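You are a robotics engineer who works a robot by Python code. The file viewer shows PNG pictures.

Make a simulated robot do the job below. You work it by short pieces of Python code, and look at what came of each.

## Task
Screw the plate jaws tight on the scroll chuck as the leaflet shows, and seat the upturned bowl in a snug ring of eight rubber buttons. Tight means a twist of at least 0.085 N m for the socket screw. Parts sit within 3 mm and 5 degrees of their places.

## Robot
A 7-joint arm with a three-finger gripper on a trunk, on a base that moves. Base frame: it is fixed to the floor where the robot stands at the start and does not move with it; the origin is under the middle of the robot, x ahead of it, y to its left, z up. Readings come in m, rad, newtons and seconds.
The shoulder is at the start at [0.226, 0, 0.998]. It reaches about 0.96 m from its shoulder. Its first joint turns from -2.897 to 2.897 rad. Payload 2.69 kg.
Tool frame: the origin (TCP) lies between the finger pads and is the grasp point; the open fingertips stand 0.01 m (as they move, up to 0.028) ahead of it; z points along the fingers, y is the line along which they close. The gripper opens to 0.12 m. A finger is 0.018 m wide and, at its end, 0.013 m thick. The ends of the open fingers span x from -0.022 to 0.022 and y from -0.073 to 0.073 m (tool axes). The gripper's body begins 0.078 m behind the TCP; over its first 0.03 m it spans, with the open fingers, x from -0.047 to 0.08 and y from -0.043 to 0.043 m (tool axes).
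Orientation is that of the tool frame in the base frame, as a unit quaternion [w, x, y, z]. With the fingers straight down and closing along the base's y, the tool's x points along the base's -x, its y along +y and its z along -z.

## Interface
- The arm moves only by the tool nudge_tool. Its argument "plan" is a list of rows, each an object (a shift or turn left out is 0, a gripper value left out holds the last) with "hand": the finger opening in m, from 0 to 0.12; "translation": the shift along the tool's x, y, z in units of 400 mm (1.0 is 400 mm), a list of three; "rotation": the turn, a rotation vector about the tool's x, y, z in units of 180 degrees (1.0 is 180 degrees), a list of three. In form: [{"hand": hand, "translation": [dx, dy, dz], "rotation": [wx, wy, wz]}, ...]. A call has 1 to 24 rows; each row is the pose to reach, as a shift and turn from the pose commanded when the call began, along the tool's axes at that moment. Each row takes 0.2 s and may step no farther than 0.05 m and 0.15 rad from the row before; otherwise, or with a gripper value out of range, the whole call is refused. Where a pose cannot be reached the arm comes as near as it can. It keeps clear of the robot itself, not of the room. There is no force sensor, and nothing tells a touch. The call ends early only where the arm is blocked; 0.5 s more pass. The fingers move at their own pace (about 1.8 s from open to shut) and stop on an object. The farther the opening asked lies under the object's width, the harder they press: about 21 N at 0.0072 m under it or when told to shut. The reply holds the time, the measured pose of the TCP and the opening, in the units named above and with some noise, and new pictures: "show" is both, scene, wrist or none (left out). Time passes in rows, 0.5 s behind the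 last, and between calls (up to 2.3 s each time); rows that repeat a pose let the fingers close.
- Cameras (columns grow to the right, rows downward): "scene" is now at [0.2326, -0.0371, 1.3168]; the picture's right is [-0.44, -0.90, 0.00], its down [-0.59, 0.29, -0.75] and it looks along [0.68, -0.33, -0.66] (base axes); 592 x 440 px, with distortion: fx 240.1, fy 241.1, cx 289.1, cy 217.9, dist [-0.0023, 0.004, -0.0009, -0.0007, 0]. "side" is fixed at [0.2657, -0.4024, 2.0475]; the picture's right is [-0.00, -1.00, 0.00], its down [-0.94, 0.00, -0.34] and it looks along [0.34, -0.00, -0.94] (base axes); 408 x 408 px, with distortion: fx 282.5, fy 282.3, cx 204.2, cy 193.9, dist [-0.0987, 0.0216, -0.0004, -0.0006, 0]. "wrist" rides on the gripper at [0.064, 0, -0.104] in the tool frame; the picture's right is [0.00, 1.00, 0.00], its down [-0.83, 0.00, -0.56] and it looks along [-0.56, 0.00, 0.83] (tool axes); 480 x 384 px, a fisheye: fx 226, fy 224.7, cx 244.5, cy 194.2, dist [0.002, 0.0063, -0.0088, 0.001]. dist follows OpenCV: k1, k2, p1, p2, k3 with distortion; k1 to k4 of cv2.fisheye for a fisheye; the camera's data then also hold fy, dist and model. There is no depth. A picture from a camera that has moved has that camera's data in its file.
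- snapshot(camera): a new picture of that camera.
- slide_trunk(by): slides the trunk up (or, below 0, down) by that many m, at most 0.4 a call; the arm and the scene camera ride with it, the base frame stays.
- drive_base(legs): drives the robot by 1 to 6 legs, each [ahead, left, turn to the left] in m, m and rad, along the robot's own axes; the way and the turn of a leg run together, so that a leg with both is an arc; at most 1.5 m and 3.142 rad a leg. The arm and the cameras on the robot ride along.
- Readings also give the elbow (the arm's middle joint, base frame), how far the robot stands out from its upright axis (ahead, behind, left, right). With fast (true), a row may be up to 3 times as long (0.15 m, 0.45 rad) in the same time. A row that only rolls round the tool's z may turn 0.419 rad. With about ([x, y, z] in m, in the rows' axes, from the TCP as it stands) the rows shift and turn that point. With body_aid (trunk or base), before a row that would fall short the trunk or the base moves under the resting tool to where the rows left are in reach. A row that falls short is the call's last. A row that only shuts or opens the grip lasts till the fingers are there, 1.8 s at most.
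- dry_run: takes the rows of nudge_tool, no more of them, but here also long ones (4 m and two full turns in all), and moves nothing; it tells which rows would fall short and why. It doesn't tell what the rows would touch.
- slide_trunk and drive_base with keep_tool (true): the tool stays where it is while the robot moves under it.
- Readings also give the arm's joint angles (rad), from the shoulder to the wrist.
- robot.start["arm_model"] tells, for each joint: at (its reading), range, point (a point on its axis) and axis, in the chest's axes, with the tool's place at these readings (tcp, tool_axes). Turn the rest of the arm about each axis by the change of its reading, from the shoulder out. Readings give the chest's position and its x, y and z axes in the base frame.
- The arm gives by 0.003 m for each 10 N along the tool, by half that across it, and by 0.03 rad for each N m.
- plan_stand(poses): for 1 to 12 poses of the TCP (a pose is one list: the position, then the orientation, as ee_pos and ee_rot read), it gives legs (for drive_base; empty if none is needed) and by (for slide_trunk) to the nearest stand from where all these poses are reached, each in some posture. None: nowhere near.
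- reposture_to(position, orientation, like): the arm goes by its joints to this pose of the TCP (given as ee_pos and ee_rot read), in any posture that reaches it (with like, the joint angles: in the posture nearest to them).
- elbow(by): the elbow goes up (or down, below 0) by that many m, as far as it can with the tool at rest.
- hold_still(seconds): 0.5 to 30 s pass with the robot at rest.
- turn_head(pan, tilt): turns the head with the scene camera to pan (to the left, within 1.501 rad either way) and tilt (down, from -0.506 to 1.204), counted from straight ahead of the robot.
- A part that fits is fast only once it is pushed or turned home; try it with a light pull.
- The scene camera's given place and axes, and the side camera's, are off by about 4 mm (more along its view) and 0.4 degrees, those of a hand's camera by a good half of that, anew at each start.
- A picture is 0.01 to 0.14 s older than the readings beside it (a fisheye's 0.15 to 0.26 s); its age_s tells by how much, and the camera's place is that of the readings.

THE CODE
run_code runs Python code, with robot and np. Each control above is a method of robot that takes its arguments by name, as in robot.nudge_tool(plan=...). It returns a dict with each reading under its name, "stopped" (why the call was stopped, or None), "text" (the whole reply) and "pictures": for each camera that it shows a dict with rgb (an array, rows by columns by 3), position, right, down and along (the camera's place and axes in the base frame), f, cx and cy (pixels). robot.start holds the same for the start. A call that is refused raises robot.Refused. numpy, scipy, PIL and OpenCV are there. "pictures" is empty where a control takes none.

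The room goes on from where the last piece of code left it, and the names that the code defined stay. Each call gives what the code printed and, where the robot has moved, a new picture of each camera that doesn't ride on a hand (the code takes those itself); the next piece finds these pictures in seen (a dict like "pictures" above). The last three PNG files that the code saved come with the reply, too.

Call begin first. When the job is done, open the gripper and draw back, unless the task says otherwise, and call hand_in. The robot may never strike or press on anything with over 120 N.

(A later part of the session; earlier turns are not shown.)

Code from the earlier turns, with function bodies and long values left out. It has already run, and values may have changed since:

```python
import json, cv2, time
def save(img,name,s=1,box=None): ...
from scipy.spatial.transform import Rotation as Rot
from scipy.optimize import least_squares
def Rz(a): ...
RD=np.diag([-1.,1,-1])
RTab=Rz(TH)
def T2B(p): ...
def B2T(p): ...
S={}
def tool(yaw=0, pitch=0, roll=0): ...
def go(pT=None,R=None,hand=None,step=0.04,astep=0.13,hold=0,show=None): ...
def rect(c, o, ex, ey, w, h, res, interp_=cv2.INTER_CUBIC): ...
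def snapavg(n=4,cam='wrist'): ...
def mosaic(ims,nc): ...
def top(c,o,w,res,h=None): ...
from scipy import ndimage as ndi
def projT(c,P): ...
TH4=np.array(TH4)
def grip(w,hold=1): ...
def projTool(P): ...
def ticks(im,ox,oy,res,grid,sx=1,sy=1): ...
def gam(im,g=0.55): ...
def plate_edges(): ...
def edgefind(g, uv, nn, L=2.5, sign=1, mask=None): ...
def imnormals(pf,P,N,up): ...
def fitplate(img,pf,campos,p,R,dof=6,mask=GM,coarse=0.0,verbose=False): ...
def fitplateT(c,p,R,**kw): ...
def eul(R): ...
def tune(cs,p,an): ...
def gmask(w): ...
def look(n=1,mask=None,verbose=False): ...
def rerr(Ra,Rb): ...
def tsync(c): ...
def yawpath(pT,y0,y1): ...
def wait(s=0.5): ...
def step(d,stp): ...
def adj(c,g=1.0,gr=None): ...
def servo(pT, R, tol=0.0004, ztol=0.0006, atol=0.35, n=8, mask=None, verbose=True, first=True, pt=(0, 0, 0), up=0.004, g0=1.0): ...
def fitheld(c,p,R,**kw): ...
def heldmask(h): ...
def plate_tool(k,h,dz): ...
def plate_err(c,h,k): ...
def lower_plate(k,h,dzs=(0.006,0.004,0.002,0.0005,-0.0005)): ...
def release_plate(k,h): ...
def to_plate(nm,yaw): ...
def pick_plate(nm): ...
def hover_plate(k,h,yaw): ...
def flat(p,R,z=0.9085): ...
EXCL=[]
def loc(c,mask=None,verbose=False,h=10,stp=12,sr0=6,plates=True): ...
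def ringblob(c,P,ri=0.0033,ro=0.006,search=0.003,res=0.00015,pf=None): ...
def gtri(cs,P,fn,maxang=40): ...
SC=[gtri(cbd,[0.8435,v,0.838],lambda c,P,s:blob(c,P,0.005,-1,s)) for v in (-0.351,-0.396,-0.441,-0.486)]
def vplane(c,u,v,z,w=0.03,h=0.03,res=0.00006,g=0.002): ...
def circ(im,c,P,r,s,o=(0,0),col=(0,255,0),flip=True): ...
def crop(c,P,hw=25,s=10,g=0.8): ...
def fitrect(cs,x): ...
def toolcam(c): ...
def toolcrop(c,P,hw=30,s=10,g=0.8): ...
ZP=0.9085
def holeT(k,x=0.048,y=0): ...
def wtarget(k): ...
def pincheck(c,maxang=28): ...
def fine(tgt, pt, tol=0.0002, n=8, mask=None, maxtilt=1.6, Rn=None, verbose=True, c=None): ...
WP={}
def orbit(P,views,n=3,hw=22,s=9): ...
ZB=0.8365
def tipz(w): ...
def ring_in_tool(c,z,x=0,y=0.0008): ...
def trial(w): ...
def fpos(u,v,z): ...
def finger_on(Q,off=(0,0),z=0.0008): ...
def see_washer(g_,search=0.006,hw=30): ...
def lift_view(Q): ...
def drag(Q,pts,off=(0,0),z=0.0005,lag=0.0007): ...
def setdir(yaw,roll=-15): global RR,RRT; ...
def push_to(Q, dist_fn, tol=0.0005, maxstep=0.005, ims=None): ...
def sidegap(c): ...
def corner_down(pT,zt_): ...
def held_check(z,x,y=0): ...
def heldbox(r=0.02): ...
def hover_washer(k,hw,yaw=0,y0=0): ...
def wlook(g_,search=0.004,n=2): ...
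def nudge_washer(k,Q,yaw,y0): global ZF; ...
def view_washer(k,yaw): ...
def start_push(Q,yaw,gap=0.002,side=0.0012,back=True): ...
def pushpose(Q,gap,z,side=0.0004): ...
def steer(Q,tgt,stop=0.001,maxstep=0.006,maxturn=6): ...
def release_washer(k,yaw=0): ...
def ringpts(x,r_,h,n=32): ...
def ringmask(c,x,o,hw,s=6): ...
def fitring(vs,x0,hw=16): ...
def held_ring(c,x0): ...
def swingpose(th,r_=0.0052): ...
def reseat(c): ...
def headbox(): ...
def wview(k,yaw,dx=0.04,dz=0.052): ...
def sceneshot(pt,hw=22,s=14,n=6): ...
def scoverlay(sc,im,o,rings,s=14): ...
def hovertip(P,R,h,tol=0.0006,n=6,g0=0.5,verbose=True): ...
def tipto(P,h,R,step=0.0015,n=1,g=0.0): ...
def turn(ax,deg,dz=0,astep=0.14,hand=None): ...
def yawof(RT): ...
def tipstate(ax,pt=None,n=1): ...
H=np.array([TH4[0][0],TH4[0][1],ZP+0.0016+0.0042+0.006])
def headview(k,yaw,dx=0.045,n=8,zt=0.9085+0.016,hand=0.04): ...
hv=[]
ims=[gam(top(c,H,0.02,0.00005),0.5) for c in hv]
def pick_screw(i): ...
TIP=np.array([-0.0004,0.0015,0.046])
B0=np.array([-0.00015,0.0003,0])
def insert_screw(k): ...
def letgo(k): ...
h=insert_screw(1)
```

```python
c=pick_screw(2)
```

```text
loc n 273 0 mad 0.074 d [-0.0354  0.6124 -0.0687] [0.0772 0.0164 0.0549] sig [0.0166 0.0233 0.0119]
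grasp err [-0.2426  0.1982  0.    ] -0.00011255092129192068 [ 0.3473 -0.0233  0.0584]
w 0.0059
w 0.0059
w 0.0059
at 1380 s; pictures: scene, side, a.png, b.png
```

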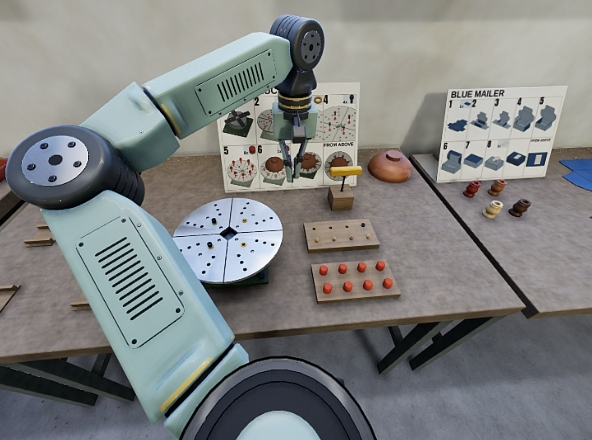

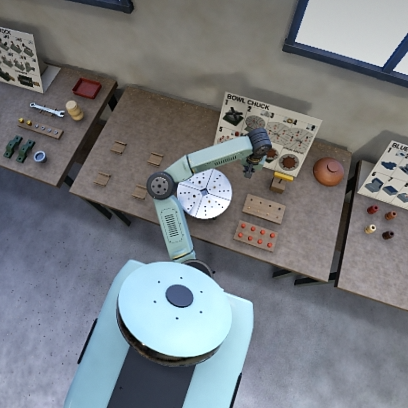

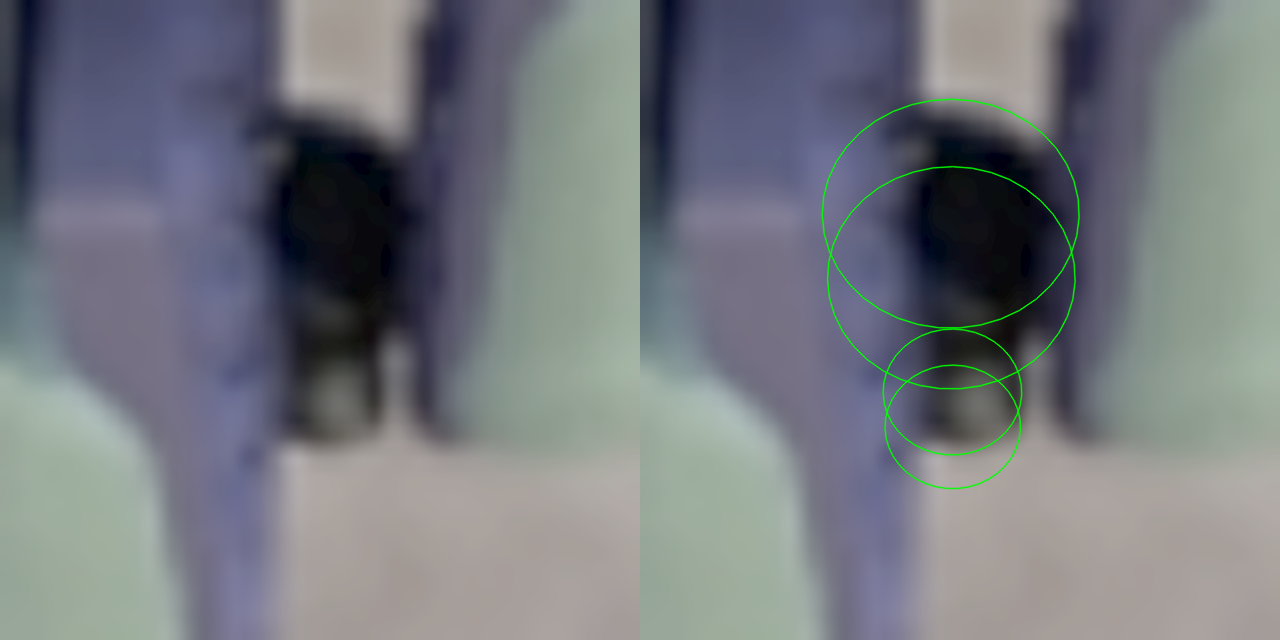

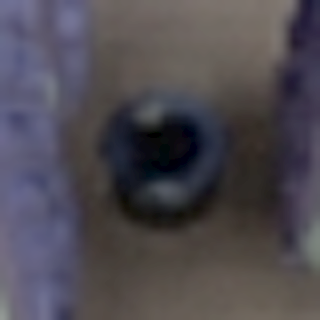

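```python
h=insert_screw(2)
if -0.0118<h<-0.0097:
    letgo(2); import shutil; shutil.copy('b.png','c.png'); c=pick_screw(3); import os; os.remove('b.png')
```

```text
loc n 76 493 mad 0.089 d [ 0.2532 -0.3202  0.1527] [ 0.0897  0.014  -0.0207] sig [0.0444 0.0394 0.0321]
   3 [-0.04  0.46  0.  ] [ 0.    0.   -0.09]   2 [-0.35  0.43  0.  ] [0.   0.   0.11]   1 [0.17 0.16 0.  ] [0.   0.   0.21]   0 [0.06 0.64 0.  ] [0.   0.   0.18]
washer - thread [-0.9538  0.4212] - hole [-0.6692 -0.0399] 0.04712045
h-ZP 2.0 true-cmd [0.6 1.1 0.7] rot [-0.06  0.    0.09] w 0.0059
h-ZP 0.3 true-cmd [0.14 0.64 0.92] rot [-0.06 -0.02  0.1 ] w 0.0059
h-ZP -1.2 true-cmd [-0.12 -0.4   0.14] rot [-0.05 -0.02  0.1 ] w 0.0059
h-ZP -3.0 true-cmd [-1.    0.08 -0.28] rot [-0.06 -0.01  0.09] w 0.0048
h-ZP -5.0 true-cmd [-0.02  0.17 -0.4 ] rot [-0.05 -0.    0.1 ] w 0.0048
h-ZP -7.0 true-cmd [-1.08  0.38  0.09] rot [-0.05 -0.01  0.1 ] w 0.0048
h-ZP -8.5 true-cmd [-0.05 -0.09 -0.54] rot [-0.08 -0.    0.1 ] w 0.0048
h-ZP -10.0 true-cmd [-0.06 -0.24 -0.58] rot [-0.08  0.01  0.09] w 0.0055
h-ZP -11.0 true-cmd [-0.03 -0.29  0.47] rot [-0.06  0.01  0.12] w 0.0052
h-ZP -12.0 true-cmd [-0.02 -0.31  1.42] rot [-0.02 -0.02  0.11] w 0.0052
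h-ZP -13.0 true-cmd [ 0.02 -0.33  2.43] rot [-0.03 -0.05  0.11] w 0.0052
stopped at h -10.566325226942885
loc n 261 0 mad 0.081 d [ 0.3292  0.3155 -0.2937] [0.0017 0.0572 0.0398] sig [0.0177 0.0218 0.0134]
grasp err [-0.1096 -0.0669  0.    ] 2.653447553158106e-05 [-0.7015  0.2458 -0.4361]
w 0.0055
w 0.0055
w 0.005
at 1424 s; pictures: scene, side, c.png, a.png
```

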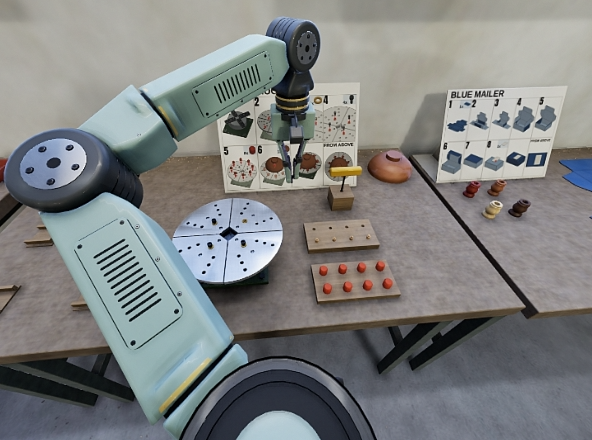

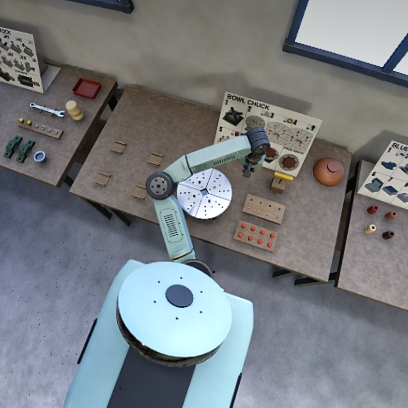

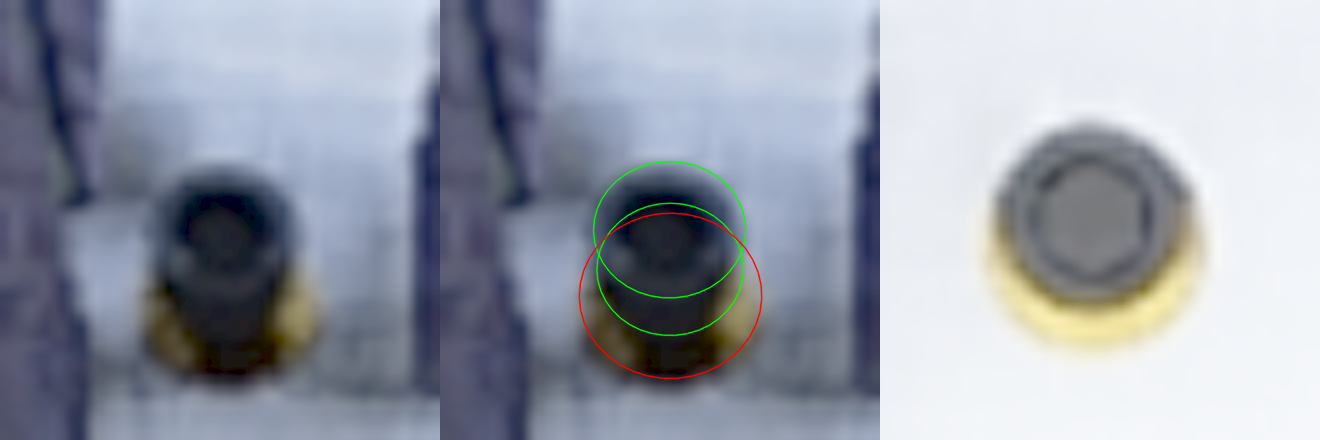

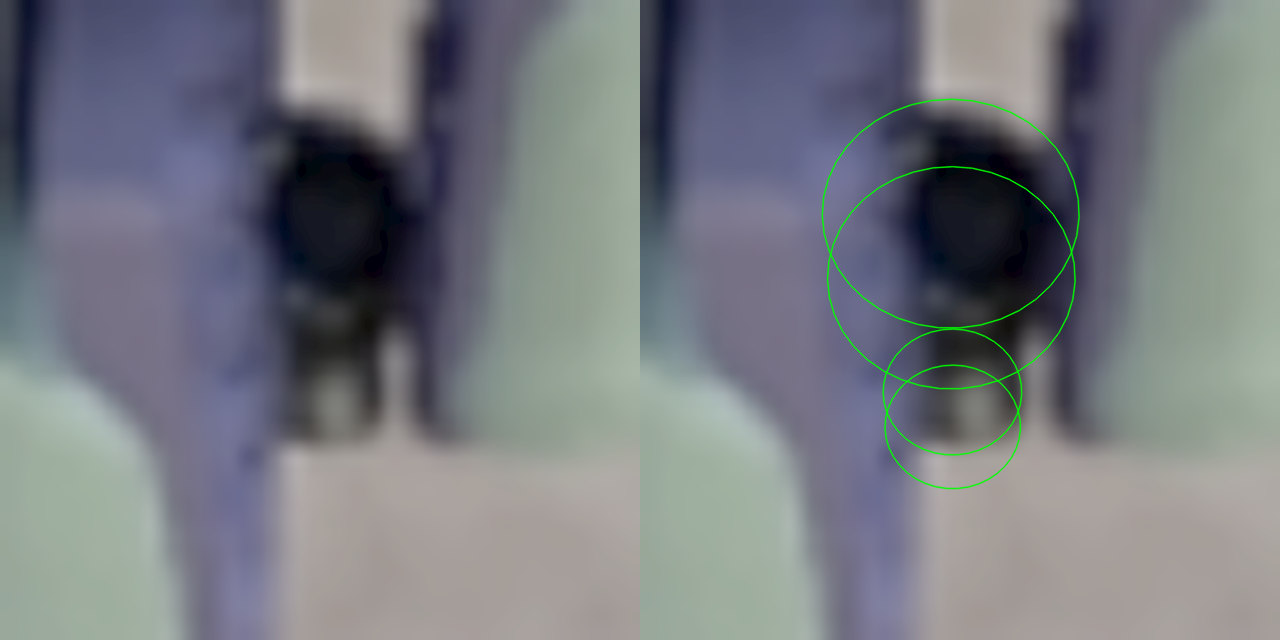

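```python
h=insert_screw(3)
if -0.0118<h<-0.0097: letgo(3)
```

```text
loc n 109 552 mad 0.057 d [ 0.5308  0.2794 -0.2113] [ 0.0453 -0.0003  0.0317] sig [0.0417 0.0431 0.0308]
   3 [-0.13  0.53  0.  ] [ 0.    0.   -0.12]   2 [-0.5   0.43  0.  ] [0.   0.   0.39]   1 [0.26 0.24 0.  ] [0.   0.   0.38]   0 [-0.2   0.44  0.  ] [ 0.    0.   -0.03]
washer - thread [0.4805 0.7133] - hole [0.6632 0.1475] 0.04678219
h-ZP 2.0 true-cmd [0.17 0.53 0.52] rot [ 0.   -0.01 -0.16] w 0.005
h-ZP 0.3 true-cmd [0.18 0.51 0.18] rot [ 0.01 -0.02 -0.16] w 0.005
h-ZP -1.2 true-cmd [0.35 0.48 0.3 ] rot [ 0.02 -0.03 -0.16] w 0.005
h-ZP -3.0 true-cmd [ 0.48  0.51 -0.  ] rot [ 0.01 -0.05 -0.15] w 0.005
h-ZP -5.0 true-cmd [ 0.39 -0.29 -0.39] rot [ 0.03  0.01 -0.16] w 0.005
h-ZP -7.0 true-cmd [ 0.3  -0.17  0.6 ] rot [ 0.02 -0.03 -0.16] w 0.005
h-ZP -8.5 true-cmd [ 0.4  -0.12  0.  ] rot [-0.   -0.   -0.15] w 0.005
h-ZP -10.0 true-cmd [-0.44 -0.14  0.07] rot [-0.01 -0.08 -0.16] w 0.005
h-ZP -11.0 true-cmd [-0.07 -0.2   0.28] rot [-0.1  -0.08 -0.19] w 0.0051
h-ZP -12.0 true-cmd [-0.07 -0.25  1.31] rot [-0.04 -0.2  -0.14] w 0.0051
h-ZP -13.0 true-cmd [-0.02 -0.23  2.28] rot [-0.01 -0.25 -0.12] w 0.0051
stopped at h -10.71989714341891
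at 1449 s; pictures: scene, side, a.png, b.png
```

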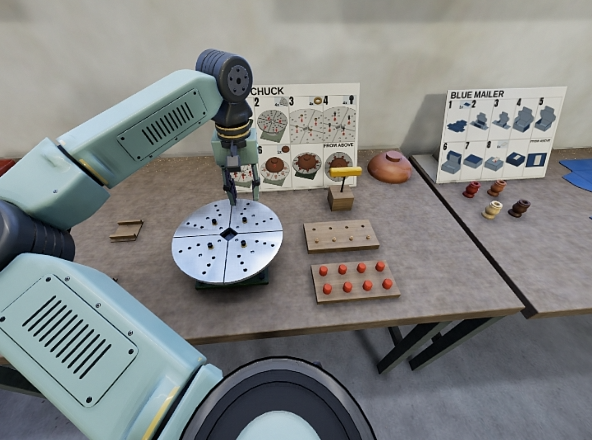

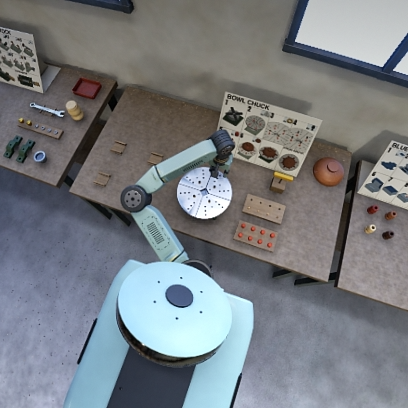

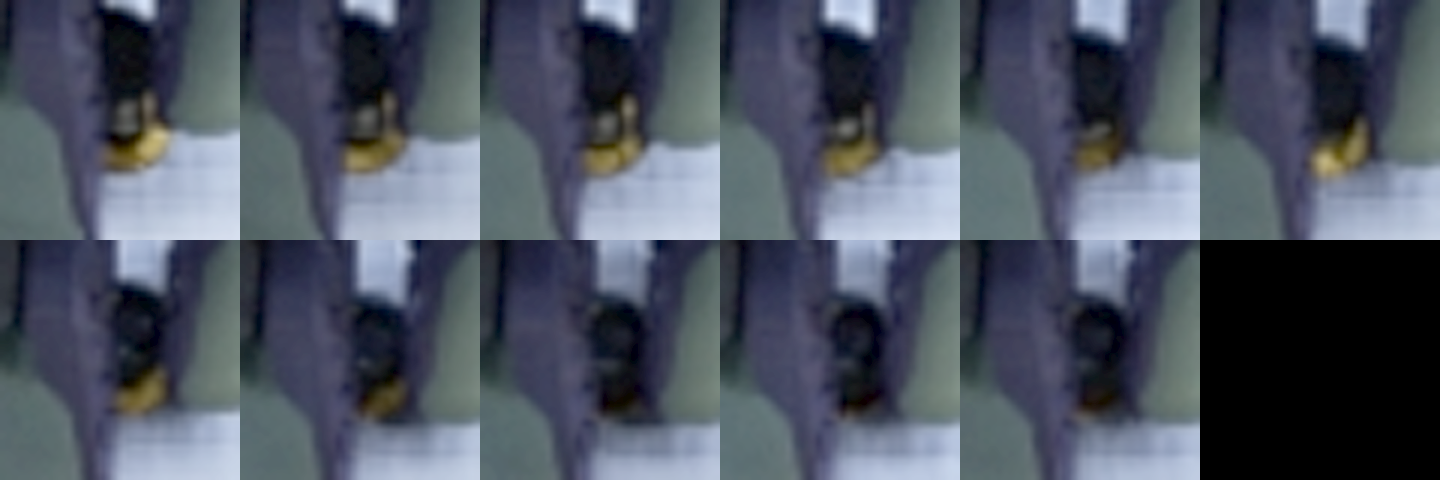

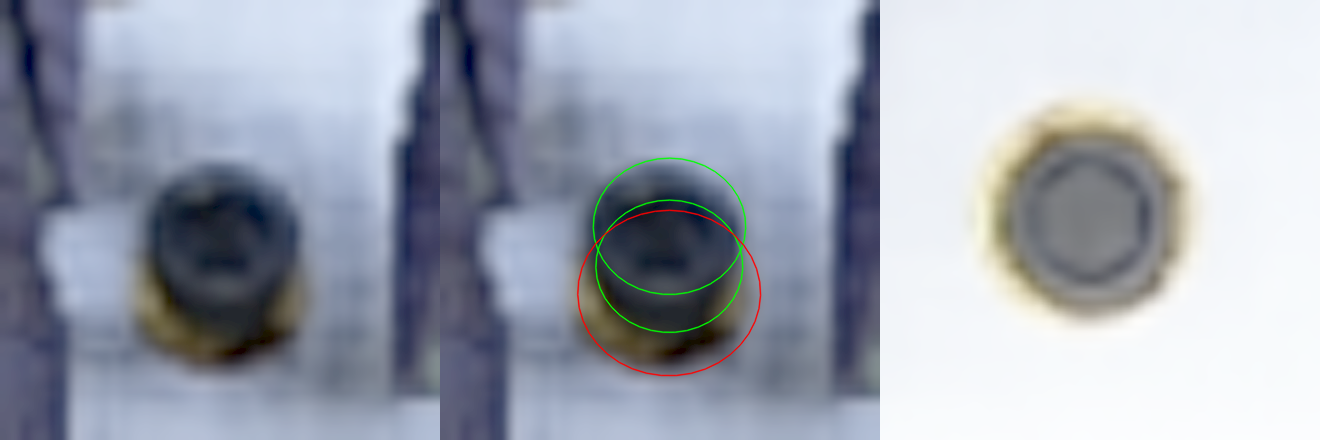

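```python
p0=B2T(S['cp']); go([p0[0],p0[1],1.02],step=0.02,hand=0.09)
kv=[]
for P,yaw in (([0.88,-0.45,1.01],0),([0.94,-0.45,1.01],0),([0.95,-0.40,1.01],90),([0.95,-0.46,1.01],90),([0.95,-0.50,1.01],90)):
    go(P,tool(yaw),step=0.03); wait(1); c=look(4,verbose=True); adj(c); kv.append(c)
save(mosaic([c['rgb'][::-1,::-1][60:] for c in kv],3),'a.png')
```

```text
loc n 363 0 mad 0.062 d [-0.1371 -0.4995 -0.6404] [-0.0154 -0.0219  0.0242] sig [0.0518 0.043  0.0195]
loc n 402 0 mad 0.068 d [-0.9032  1.1726  0.4653] [ 0.107  -0.0142 -0.0811] sig [0.0597 0.0401 0.0211]
loc n 228 0 mad 0.075 d [-0.6682 -0.3405 -0.6645] [ 0.1207 -0.0121 -0.0073] sig [0.0995 0.0605 0.0618]
loc n 321 0 mad 0.099 d [-0.5214  0.5809  0.2024] [-0.0376 -0.0627  0.0424] sig [0.0595 0.0582 0.0435]
loc n 397 0 mad 0.108 d [-0.9743 -0.5072 -0.4843] [-0.0138  0.0029  0.0569] sig [0.0519 0.0512 0.0422]
at 1463 s; pictures: scene, side, a.png
```

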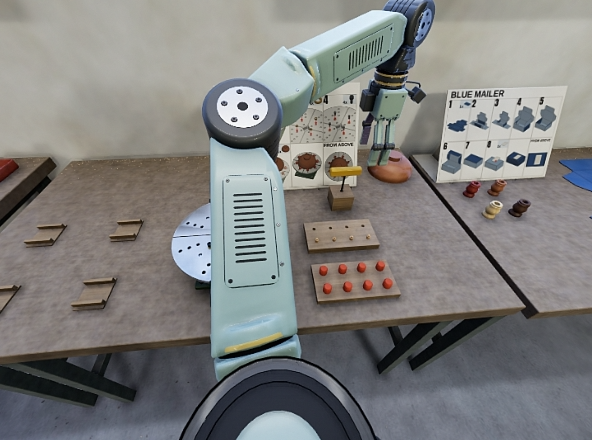

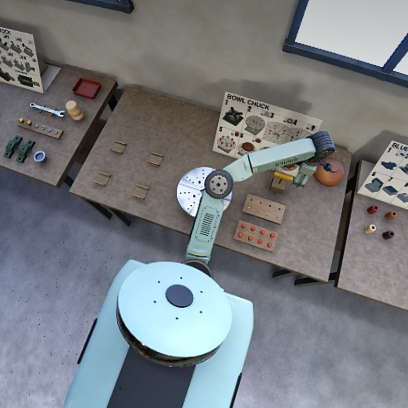

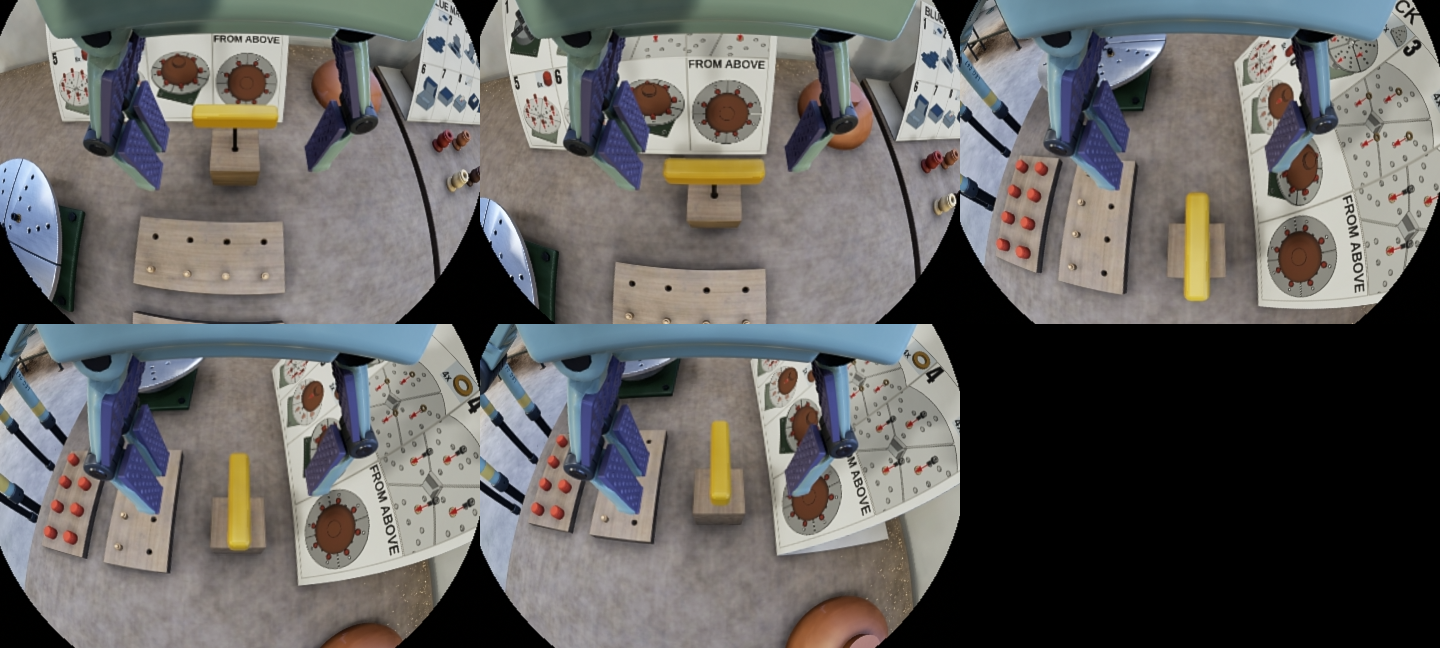

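```python
def yelmask(c):
    p=c['rgb'].astype(float); return np.clip((((p[...,0]+p[...,1])/2-p[...,2])/(p.sum(2)+30)-0.06)/0.06,0,1)*(p[...,1]>0.68*p[...,0])
def contour(c,P,rad=70):
    m=cv2.resize(yelmask(c).astype(np.float32),None,fx=4,fy=4,interpolation=cv2.INTER_LINEAR)>0.5
    lab,n=ndi.label(m); uv=(projT(c,P)+.5)*4-.5; l=lab[int(uv[1]),int(uv[0])]
    if l==0: raise RuntimeError('no yellow')
    ct=max(cv2.findContours(ndi.binary_fill_holes(lab==l).astype(np.uint8),cv2.RETR_EXTERNAL,cv2.CHAIN_APPROX_NONE)[0],key=len)[:,0]
    return (ct[::4]+.5)/4-.5
sph=np.array([[np.cos(a)*np.cos(b),np.sin(a)*np.cos(b),np.sin(b)] for a in np.linspace(0,np.pi/2,4) for b in np.linspace(0,np.pi/2,4)])
def rbox(L,W,Hh,r):
    pts=[]
    for sx in (-1,1):
        for sy in (-1,1):
            for sz in (-1,1): pts.append((sph*r+[L/2-r,W/2-r,Hh/2-r])*[sx,sy,sz])
    pts=np.concatenate(pts); return np.concatenate([pts*[f,1,1] for f in (1,0.75,0.5,0.25,0)])
def hres(x,c,ct):
    P=rbox(*x[4:8])@Rz(x[3]).T+x[:3]; hl=cv2.convexHull(projT(c,P).astype(np.float32))
    return np.array([cv2.pointPolygonTest(hl,(float(a),float(b)),True) for a,b in ct])
x0=np.array([0.954,-0.45,0.932,np.pi/2,0.08,0.016,0.016,0.003])
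cts=[contour(c,x0[:3]) for c in kv]
s=least_squares(lambda x:np.concatenate([hres(x,c,ct) for c,ct in zip(kv,cts)]),x0,x_scale=[1e-3]*3+[0.02]+[1e-3]*4,diff_step=None,loss='soft_l1',f_scale=0.4,jac=lambda x:np.stack([(np.concatenate([hres(x+d,c,ct) for c,ct in zip(kv,cts)])-np.concatenate([hres(x-d,c,ct) for c,ct in zip(kv,cts)]))/(2*np.abs(d).sum()) for d in np.diag([1e-4]*3+[0.002]+[1e-4]*4)],1))
KH=s.x; print(KH[:3],np.degrees(KH[3]),KH[4:],np.median(np.abs(s.fun)))
a=rect(kv[0],[KH[0],KH[1],0.90],[0,-1,0],[0,0,-1],0.11,0.11,0.0002); b=rect(kv[1],[KH[0],KH[1],0.90],[0,-1,0],[0,0,-1],0.11,0.11,0.0002)
save(mosaic([a,b],2),'a.png')
save(kv[3]['rgb'][::-1,::-1][60:380,240:480],'b.png',3)
```

```text
[ 0.9531 -0.4489  0.9357] 89.89852693539925 [0.0863 0.0197 0.0242 0.0063] 0.2536918184581711
at 1463 s; pictures: a.png, b.png
```

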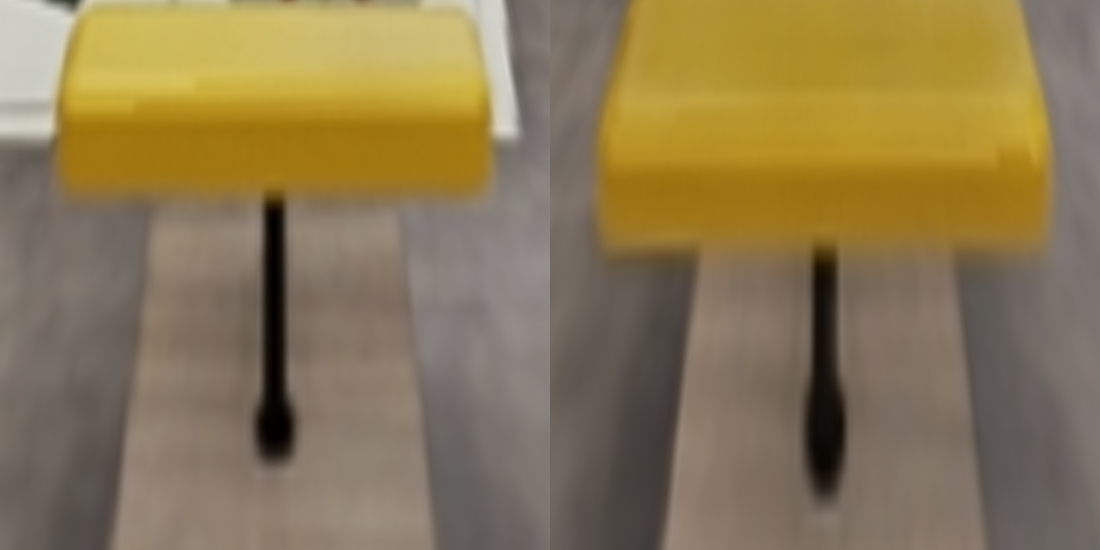

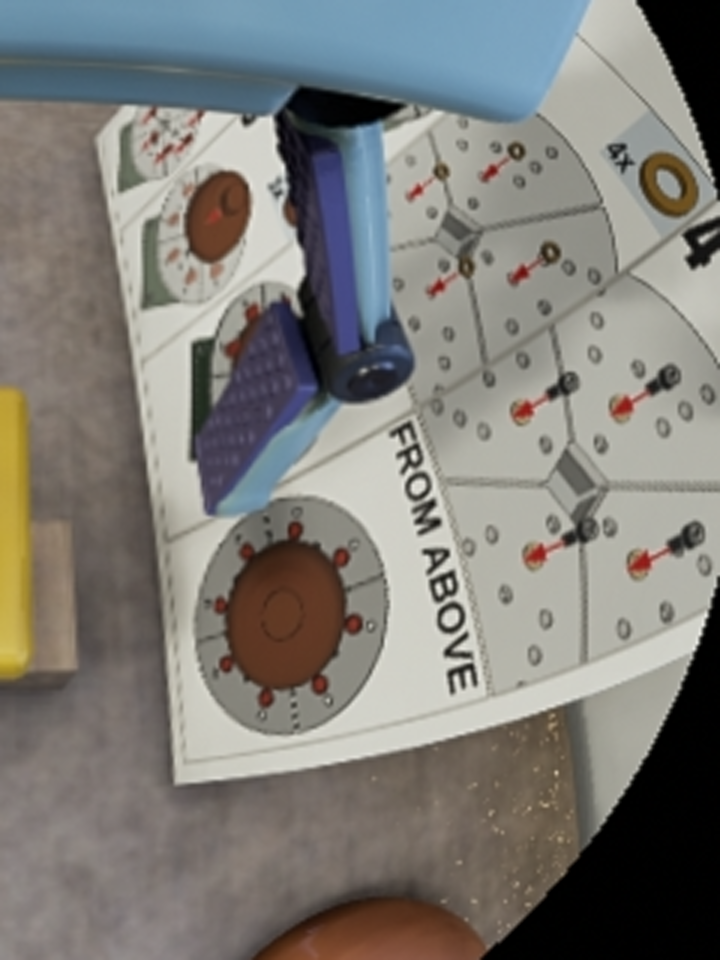

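```python
def keymask():
    m=np.ones((384,480),np.uint8); cv2.fillConvexPoly(m,cv2.convexHull(np.round(projTool([[x,y,z] for x in(-0.05,0.05) for y in(-0.016,0.016) for z in (-0.008,0.025)])).astype(np.int32)),0); return m
KG=np.array([KH[0],KH[1],KH[2]+0.008]); R=tool(90)
go([KG[0],KG[1],1.0],R,hand=0.04,step=0.02); grip(0.04,2); wait(0.5); adj(look(2,verbose=True))
go(KG+[0,0,0.02],step=0.015); wait(0.5); adj(look(2,mask=keymask(),verbose=True),0.6)
c=servo(KG,R,tol=0.0004,ztol=0.0008,atol=0.3,mask=keymask(),g0=0.5,n=8)
c0k=look(4,mask=keymask()); print(c0k['T']-KG,rerr(c0k['TR'],RTab.T@R))
ims=[c0k['rgb'][::-1,::-1][60:,120:360]]
for w in (0.024,0.017,0.010):
    grip(w,2); wait(0.5); c=look(3,mask=keymask()); print(w,S['w'],(c['T']-KG)*1e3,rerr(c['TR'],RTab.T@R)); ims.append(c['rgb'][::-1,::-1][60:,120:360])
c1k=c
save(mosaic(ims,4),'a.png',1.5)
```

```text
loc n 216 0 mad 0.109 d [-0.1645  0.4242 -0.0354] [-0.0137 -0.1447  0.0131] sig [0.069  0.0695 0.0498]
loc n 115 0 mad 0.101 d [-0.5059 -0.3499 -0.0057] [0.0727 0.0242 0.0227] sig [0.066 0.2   0.159]
 servo 0 e mm [ 0.06  0.11 -0.04] deg [-0.26 -0.29 -0.13] n 103
[-0.0001 -0.0001  0.    ] [0.26   0.2896 0.1293]
0.024 0.0239 [-0.178  -0.3948  0.323 ] [0.0579 0.2688 0.1106]
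0.017 0.018 [-0.1529 -0.2734  0.2593] [0.0224 0.2967 0.1305]
0.01 0.0175 [-0.2021 -0.3187  0.2501] [0.0298 0.3013 0.1314]
at 1471 s; pictures: scene, side, a.png
```

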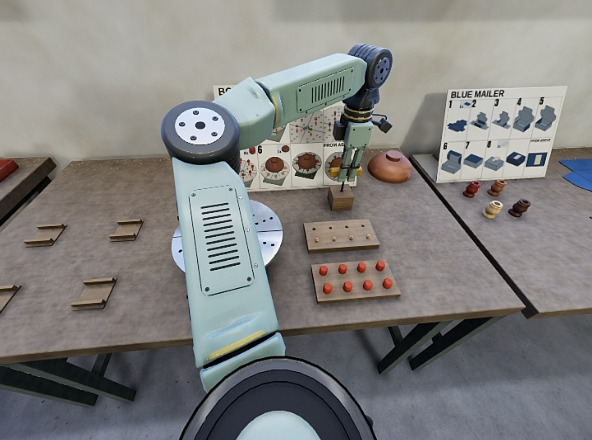

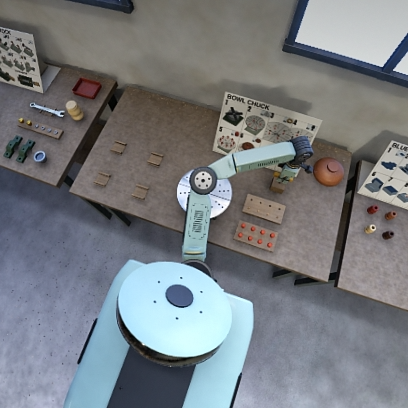

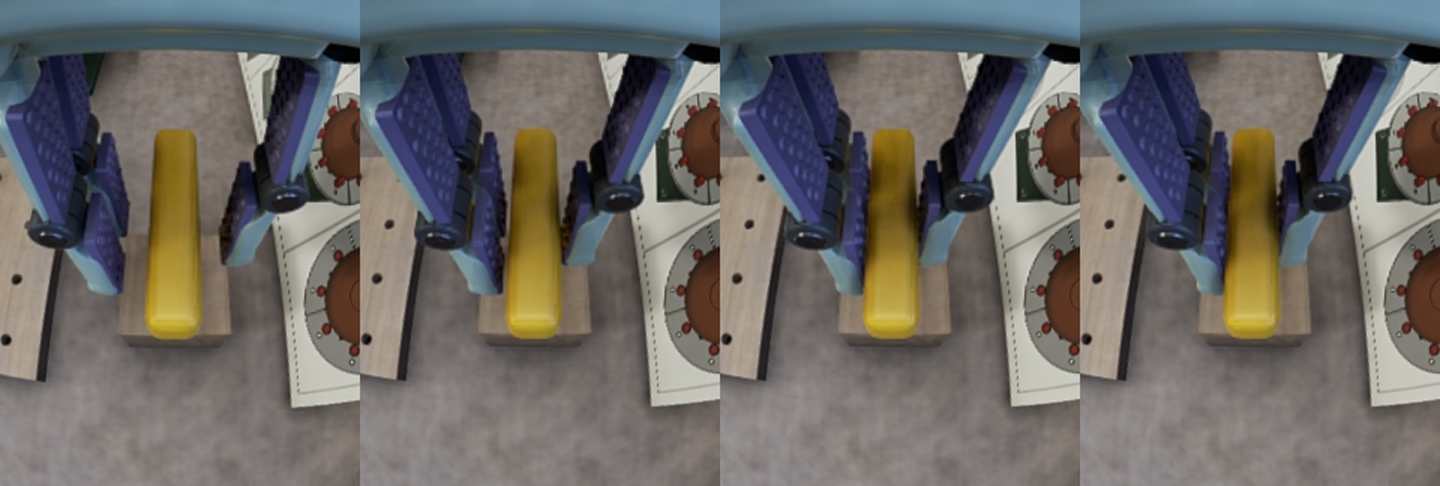

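```python
KRET=(c1k['T'].copy(),c1k['TR'].copy())
p=B2T(S['cp']); go(p+[0,0,0.02],step=0.004); go(p+[0,0,0.075],step=0.01); print(S['w'])
go([0.86,-0.40,1.06],step=0.02); go([0.72,-0.30,1.13],step=0.025); wait(1)
c2k=look(4,mask=keymask(),verbose=True); adj(c2k)
sc,im,o=sceneshot([0,0,0.07],hw=60,s=7,n=6)
im2=scoverlay(sc,im,o,[((0,0,z),0.0025) for z in (0.02,0.10,0.11,0.12)],7)
save(mosaic([im,im2],2),'a.png'); print(S['w'])
```

```text
0.0175
loc n 165 154 mad 0.044 d [ 0.0653 -0.5101  0.084 ] [-0.0646  0.0274 -0.0738] sig [0.1968 0.2581 0.1646]
0.0175
at 1479 s; pictures: scene, side, a.png
```

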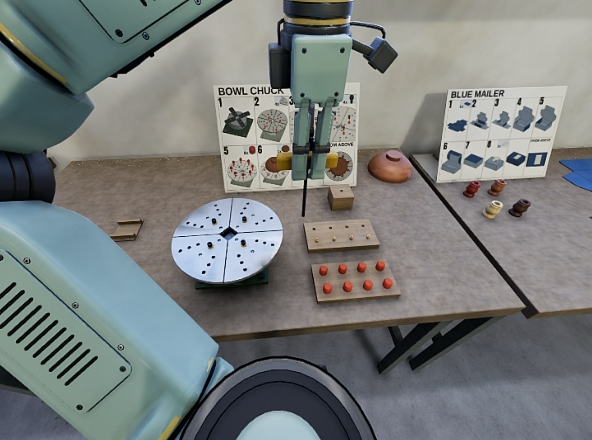

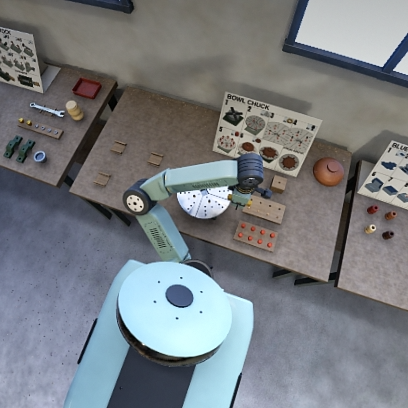

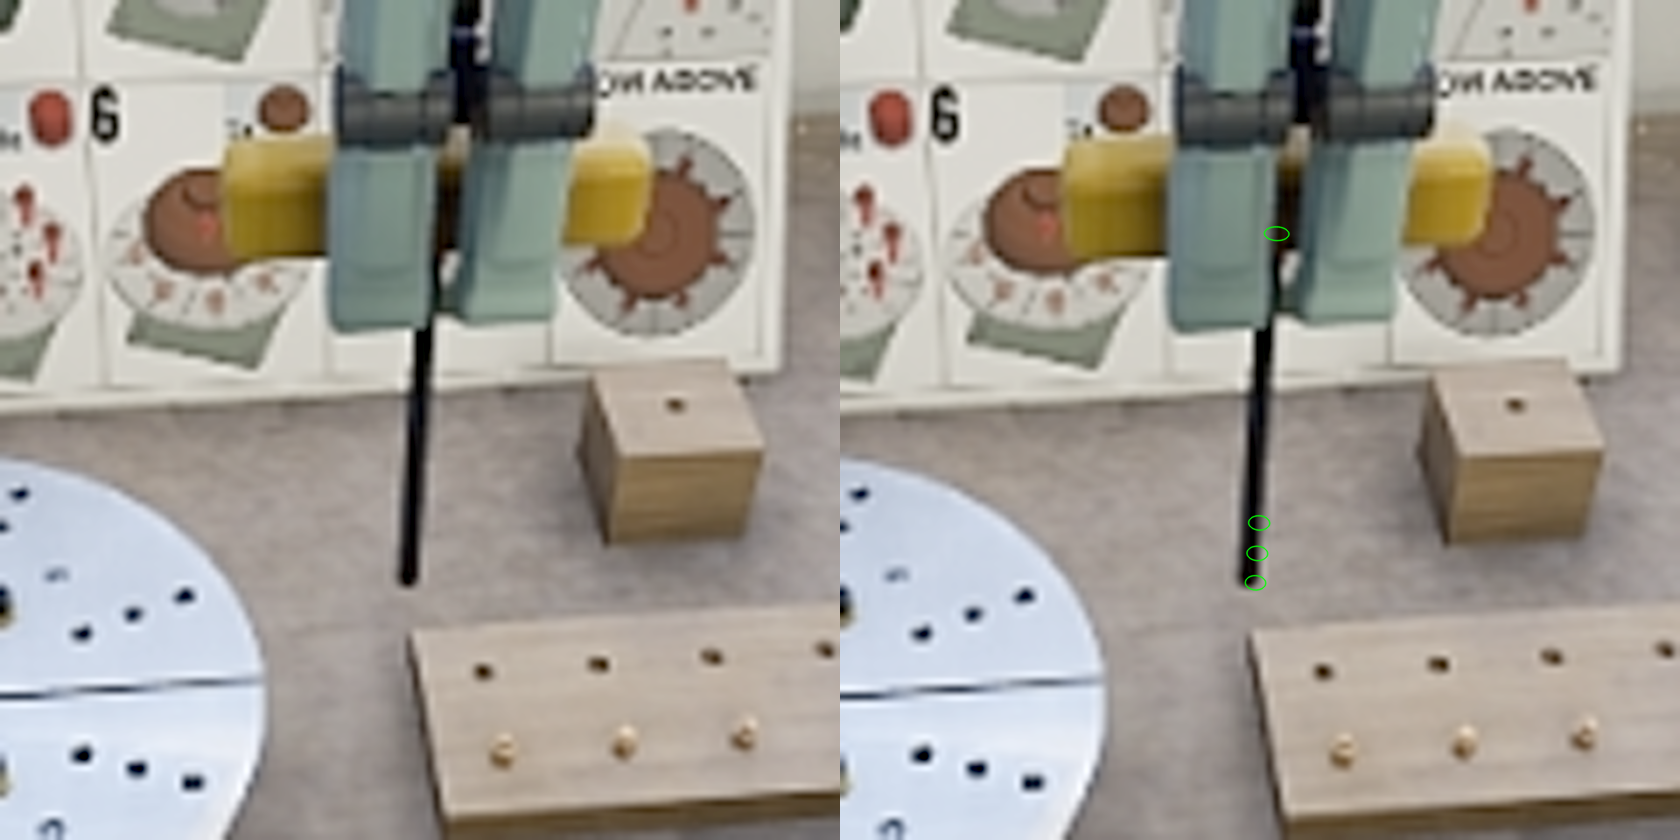

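```python
def shaftpts(sc,c,z0=0.075,z1=0.114,kt=(0,0)):
    g=(sc['rgb'].astype(float)).mean(2); f=lambda z:projT(sc,c['T']+c['TR']@np.array([kt[0],kt[1],z]))
    a,b=f(z0),f(z1); out=[]
    for r_ in range(int(np.ceil(a[1])),int(b[1])+1):
        u=a[0]+(b[0]-a[0])*(r_-a[1])/(b[1]-a[1]); u0=int(round(u)); k=u0-3+np.argmin(g[r_,u0-3:u0+4])
        seg=g[r_,k-4:k+5]; bg=np.linspace(seg[0],seg[-1],9); d=1-seg/bg; d[[0,-1]]=0
        out.append((k-4+(d*np.arange(9)).sum()/d.sum(),r_))
    return np.array(out)
KC=[]
for yaw in (-30,30,90,150,210,270):
    go([0.72,-0.30,1.11],tool(yaw)); wait(1); c=look(3,mask=keymask(),verbose=True); sc=snapavg(5,'scene'); KC.append((c,sc)); adj(c,0.5)
def kres(x,data):
    r=[]
    for c,sc,pts in data:
        zz=np.array([0.06,0.12]); P=np.c_[x[0]+x[2]*(zz-0.12),x[1]+x[3]*(zz-0.12),zz]@c['TR'].T+c['T']; a,b=projT(sc,P)
        r.append(pts[:,0]-(a[0]+(b[0]-a[0])*(pts[:,1]-a[1])/(b[1]-a[1]))-x[4]-x[5]*(pts[:,1]-b[1]))
    return r
data=[(c,sc,shaftpts(sc,c)) for c,sc in KC]
def kfit(data):
    s=least_squares(lambda x:np.r_[np.concatenate(kres([x[0],x[1],x[0]/0.11+x[2],x[1]/0.11+x[3],x[4],x[5]],data)),x[2:4]/0.003*0.3],np.zeros(6),x_scale=[1e-3,1e-3,.01,.01,1,.01],loss='soft_l1',f_scale=0.1); x=s.x
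    print('tip',x[:2]*1e3,x[2:]); print([(len(r_),round(r_.mean(),2),round(r_.std(),2)) for r_ in kres([x[0],x[1],x[0]/0.11+x[2],x[1]/0.11+x[3],x[4],x[5]],data)]); return x
xk=kfit(data)
```

```text
loc n 80 681 mad 0.074 d [ 0.3833  0.1418 -0.0653] [ 0.1328 -0.0037  0.0224] sig [0.1903 0.106  0.0638]
loc n 174 164 mad 0.062 d [-0.0231 -0.4342  0.777 ] [0.043  0.0311 0.0769] sig [0.1149 0.1102 0.048 ]
loc n 172 148 mad 0.041 d [-0.6753 -0.1809  0.1258] [-0.1184  0.1174 -0.0572] sig [0.17   0.2196 0.155 ]
loc n 169 707 mad 0.055 d [-0.0489 -1.1938 -0.1818] [0.0141 0.0554 0.05  ] sig [0.1098 0.1264 0.0704]
loc n 96 525 mad 0.070 d [ 0.1491 -0.4662  0.8606] [0.0635 0.0988 0.0302] sig [0.1251 0.116  0.0818]
loc n 177 407 mad 0.056 d [-0.1744  0.9042 -0.0101] [ 0.0003 -0.1376 -0.0012] sig [0.1166 0.1235 0.0847]
tip [-0.6328 -1.6908] [ 0.0025 -0.0002 -1.4836 -0.0088]
[(16, np.float64(-0.05), np.float64(0.07)), (16, np.float64(-0.02), np.float64(0.08)), (16, np.float64(0.08), np.float64(0.06)), (16, np.float64(-0.07), np.float64(0.05)), (16, np.float64(0.01), np.float64(0.04)), (16, np.float64(0.06), np.float64(0.06))]
at 1500 s; pictures: scene, side
```

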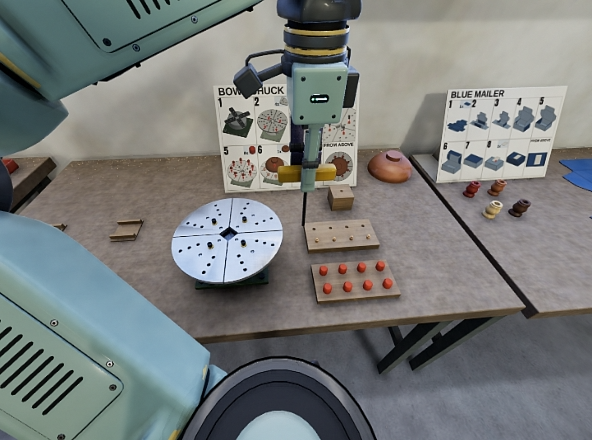

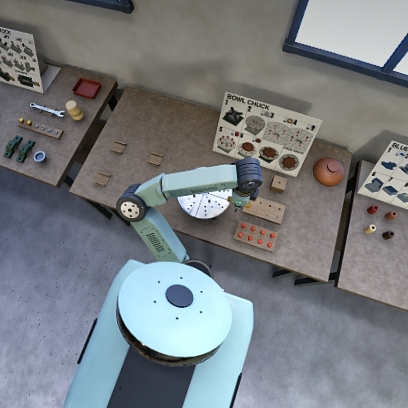

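```python
KT=np.array([xk[0],xk[1],0.120])
def shaftw(sc,c):
    g=(sc['rgb'].astype(float)/255).mean(2)**2.2; pts=shaftpts(sc,c,0.07,0.105,KT[:2]); ws=[]
    for u,r_ in pts:
        k=int(round(u)); r_=int(r_); seg=g[r_,k-4:k+5]; bg=np.linspace(seg[0],seg[-1],9); ws.append((1-seg/bg).sum())
    P=c['T']+c['TR']@[0,0,0.088]; d=(T2B(P)-np.array(sc['position']))@np.array(sc['along']); return np.median(ws)*d/240.1
for yaw in (260,250,240,230,220,210,200):
    go([0.72,-0.30,1.13],tool(yaw)); wait(0.7); c=look(1,mask=keymask()); sc=snapavg(6,'scene'); print(yaw,round(shaftw(sc,c)*1e3,2))
```

```text
260 4.62
250 5.01
240 5.39
230 5.47
220 5.51
210 5.29
200 4.9
at 1510 s; pictures: scene, side
```

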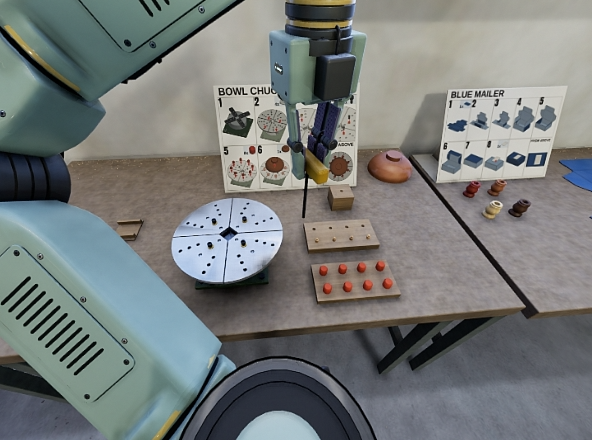

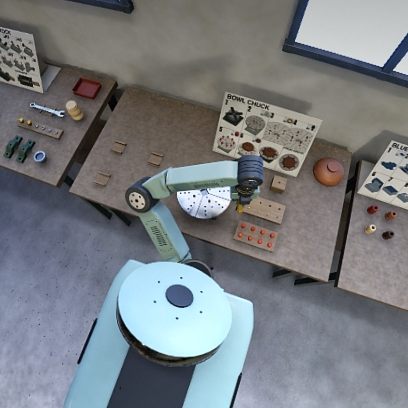

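```python
kd=np.array([xk[0]/0.11+xk[2],xk[1]/0.11+xk[3],1]); kd/=np.linalg.norm(kd)
Rk=Rot.from_rotvec(np.cross([0,0,1],kd)).as_matrix()
def keyR(yaw): return tool(yaw)@Rk.T
def handle(c):
    ct=toolcam(c); res=0.0002; im=top(ct,RD@[0,0,0.001],0.04,res,0.11).astype(float); ye=((im[...,0]+im[...,1])/2-im[...,2])/(im.sum(2)+30)
    ny,nx=ye.shape; X=(np.arange(ny)-(ny-1)/2)*res; Y=-(np.arange(nx)-(nx-1)/2)*res; out=[]
    def edge(p,i0,dirn):
        hi=np.median(p[i0-10:i0+10]); i=i0
        while 0<i<len(p)-1 and p[i]>0.55*hi: i+=dirn
        return i-dirn*(0.55*hi-p[i])/(p[i-dirn]-p[i])
    for xa,xb in ((0.027,0.036),(-0.036,-0.027)):
        p=np.median(ye[(X>xa)&(X<xb)],0); i0=int(np.round((np.clip(p-0.1,0,None)*np.arange(nx)).sum()/np.clip(p-0.1,0,None).sum())); e=(edge(p,i0,-1)+edge(p,i0,1))/2; out.append(-(e-(nx-1)/2)*res)
    ends=[]
    for xa,y_,dirn in ((0.03,out[0],1),(-0.03,out[1],-1)):
        p=np.median(ye[:,np.abs(Y-y_)<0.003],1); ends.append((edge(p,int(np.argmin(np.abs(X-xa))),dirn)-(ny-1)/2)*res)
    return np.array([np.degrees((out[0]-out[1])/0.063),(out[0]+out[1])/2*1e3,ends[0]*1e3,ends[1]*1e3])
for c_,sc_ in KC: print(handle(c_))
print(handle(c1k),handle(c0k))
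HREF=np.mean([handle(c_) for c_,sc_ in KC],0)
def kstate(ax,n=1,tag=''):
    wait(0.5); c=look(n,mask=keymask()); t=c['T']+c['TR']@KT; tc=B2T(S['cp']+S['cR']@KT); c['tip']=t; c['lag']=t-tc; c['hd']=handle(c)-HREF; c['yaw']=yawof(c['TR']); c['rot']=rerr(c['TR'],RTab.T@S['cR'])
    print(tag,'yaw %.1f'%c['yaw'],'tip-ax',np.round((t-ax)[:2]*1e3,2),'h %.2f'%((t[2]-ZP)*1e3),'lag',np.round((t-tc)*1e3,2),'rot',np.round(c['rot'],2),'hd',np.round(c['hd'],2),'w',S['w'],'j7 %.2f'%S['q'][6]); return c
def keyto(P,h,yaw,step=0.002): R=keyR(yaw); go(np.array([P[0],P[1],ZP+h])-RTab.T@R@KT,R,step=step)
P=holeT(3,0.062,0); keyto(P,0.06,270,0.025); keyto(P,0.02,270,0.015); c=kstate(P,2); adj(c)
keyto(P,0.007,270,0.004); c=kstate(P); adj(c,0.5)
for h in np.arange(0.004,-0.0051,-0.001):
    keyto(P,h,270); c=kstate(P)
    if c['lag'][2]>0.0014: break
```

```text
[  2.7276  -1.1506  42.9646 -42.569 ]
[  0.5674   0.2707  44.2426 -44.6093]
[ -1.0011   0.9765  43.863  -42.4545]
[  0.1739   0.254   44.1634 -42.3983]
[  0.0905   0.4681  43.9128 -42.6547]
[  0.0824  -0.9982  43.109  -42.9462]
[  0.1918   0.4819  44.6868 -43.0045] [  0.4198  -0.2045  44.8001 -42.6479]
 yaw -90.2 tip-ax [-1.7  -0.25] h 20.58 lag [-1.7  -0.25  0.58] rot [-0.21  0.21 -0.23] hd [ 1.09 -0.47 -0.35  0.01] w 0.0175 j7 -2.37
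 yaw -89.7 tip-ax [1.85 0.24] h 6.79 lag [ 1.85  0.24 -0.21] rot [ 0.26 -0.3   0.3 ] hd [ 1.14 -0.46 -0.38 -0.02] w 0.0175 j7 -2.39
 yaw -90.0 tip-ax [0.46 0.11] h 3.81 lag [ 0.46  0.11 -0.19] rot [ 0.03 -0.12  0.03] hd [ 1.14 -0.48 -0.37 -0.04] w 0.0175 j7 -2.39
 yaw -90.0 tip-ax [0.7  0.36] h 3.38 lag [0.7  0.36 0.38] rot [ 0.05 -0.07  0.03] hd [ 1.07 -0.42 -0.32  0.02] w 0.0175 j7 -2.39
 yaw -90.0 tip-ax [0.68 0.36] h 2.17 lag [0.68 0.36 0.17] rot [ 0.06 -0.09  0.04] hd [ 1.11 -0.46 -0.36 -0.02] w 0.0175 j7 -2.39
 yaw -90.0 tip-ax [0.69 0.35] h 0.93 lag [ 0.69  0.35 -0.07] rot [ 0.06 -0.09  0.03] hd [ 1.09 -0.44 -0.17 -0.02] w 0.0175 j7 -2.39
 yaw -90.0 tip-ax [0.75 0.35] h -0.17 lag [ 0.75  0.35 -0.17] rot [ 0.07 -0.07  0.03] hd [ 1.09 -0.46 -0.19 -0.02] w 0.0175 j7 -2.39
 yaw -90.0 tip-ax [0.72 0.35] h -0.24 lag [0.72 0.35 0.76] rot [ 0.07 -0.13  0.04] hd [ 1.12 -0.45 -0.18 -0.02] w 0.0175 j7 -2.39
 yaw -90.0 tip-ax [0.75 0.32] h -0.25 lag [0.75 0.32 1.75] rot [ 0.1  -0.18  0.04] hd [ 1.09 -0.45 -0.38 -0.  ] w 0.0175 j7 -2.39
at 1522 s; pictures: scene, side
```

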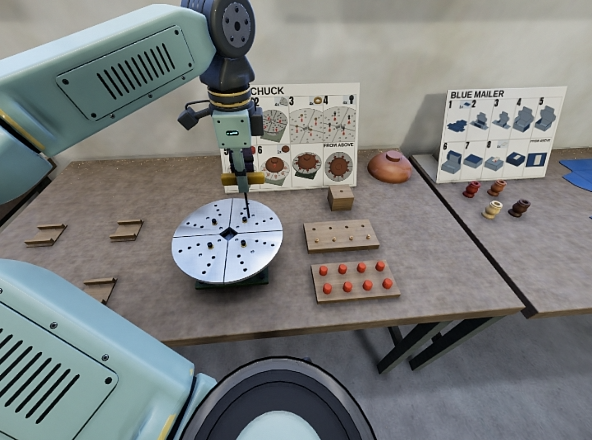

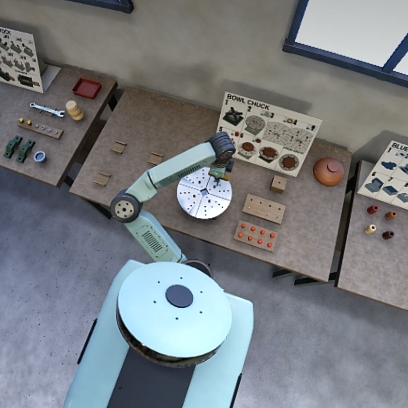

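```python
KT[2]=0.1198
keyto(P,0.004,270); keyto(P,0.02,270,0.005); c=kstate(P,2)
ims=[top(toolcam(c_),RD@[0,0,0.001],0.05,0.0002,0.11) for c_ in [c]+[x[0] for x in KC[:5]]]
save(np.vstack([np.hstack(ims),np.hstack([np.repeat(i[...,2:3],3,2) for i in ims])]),'a.png')
```

```text
yaw -90.0 tip-ax [-0.03 -0.49] h 19.97 lag [-0.03 -0.49 -0.03] rot [ 0.07 -0.08  0.03] hd [ 1.1  -0.48 -0.2  -0.  ] w 0.0175 j7 -2.38
at 1525 s; pictures: scene, side, a.png
```

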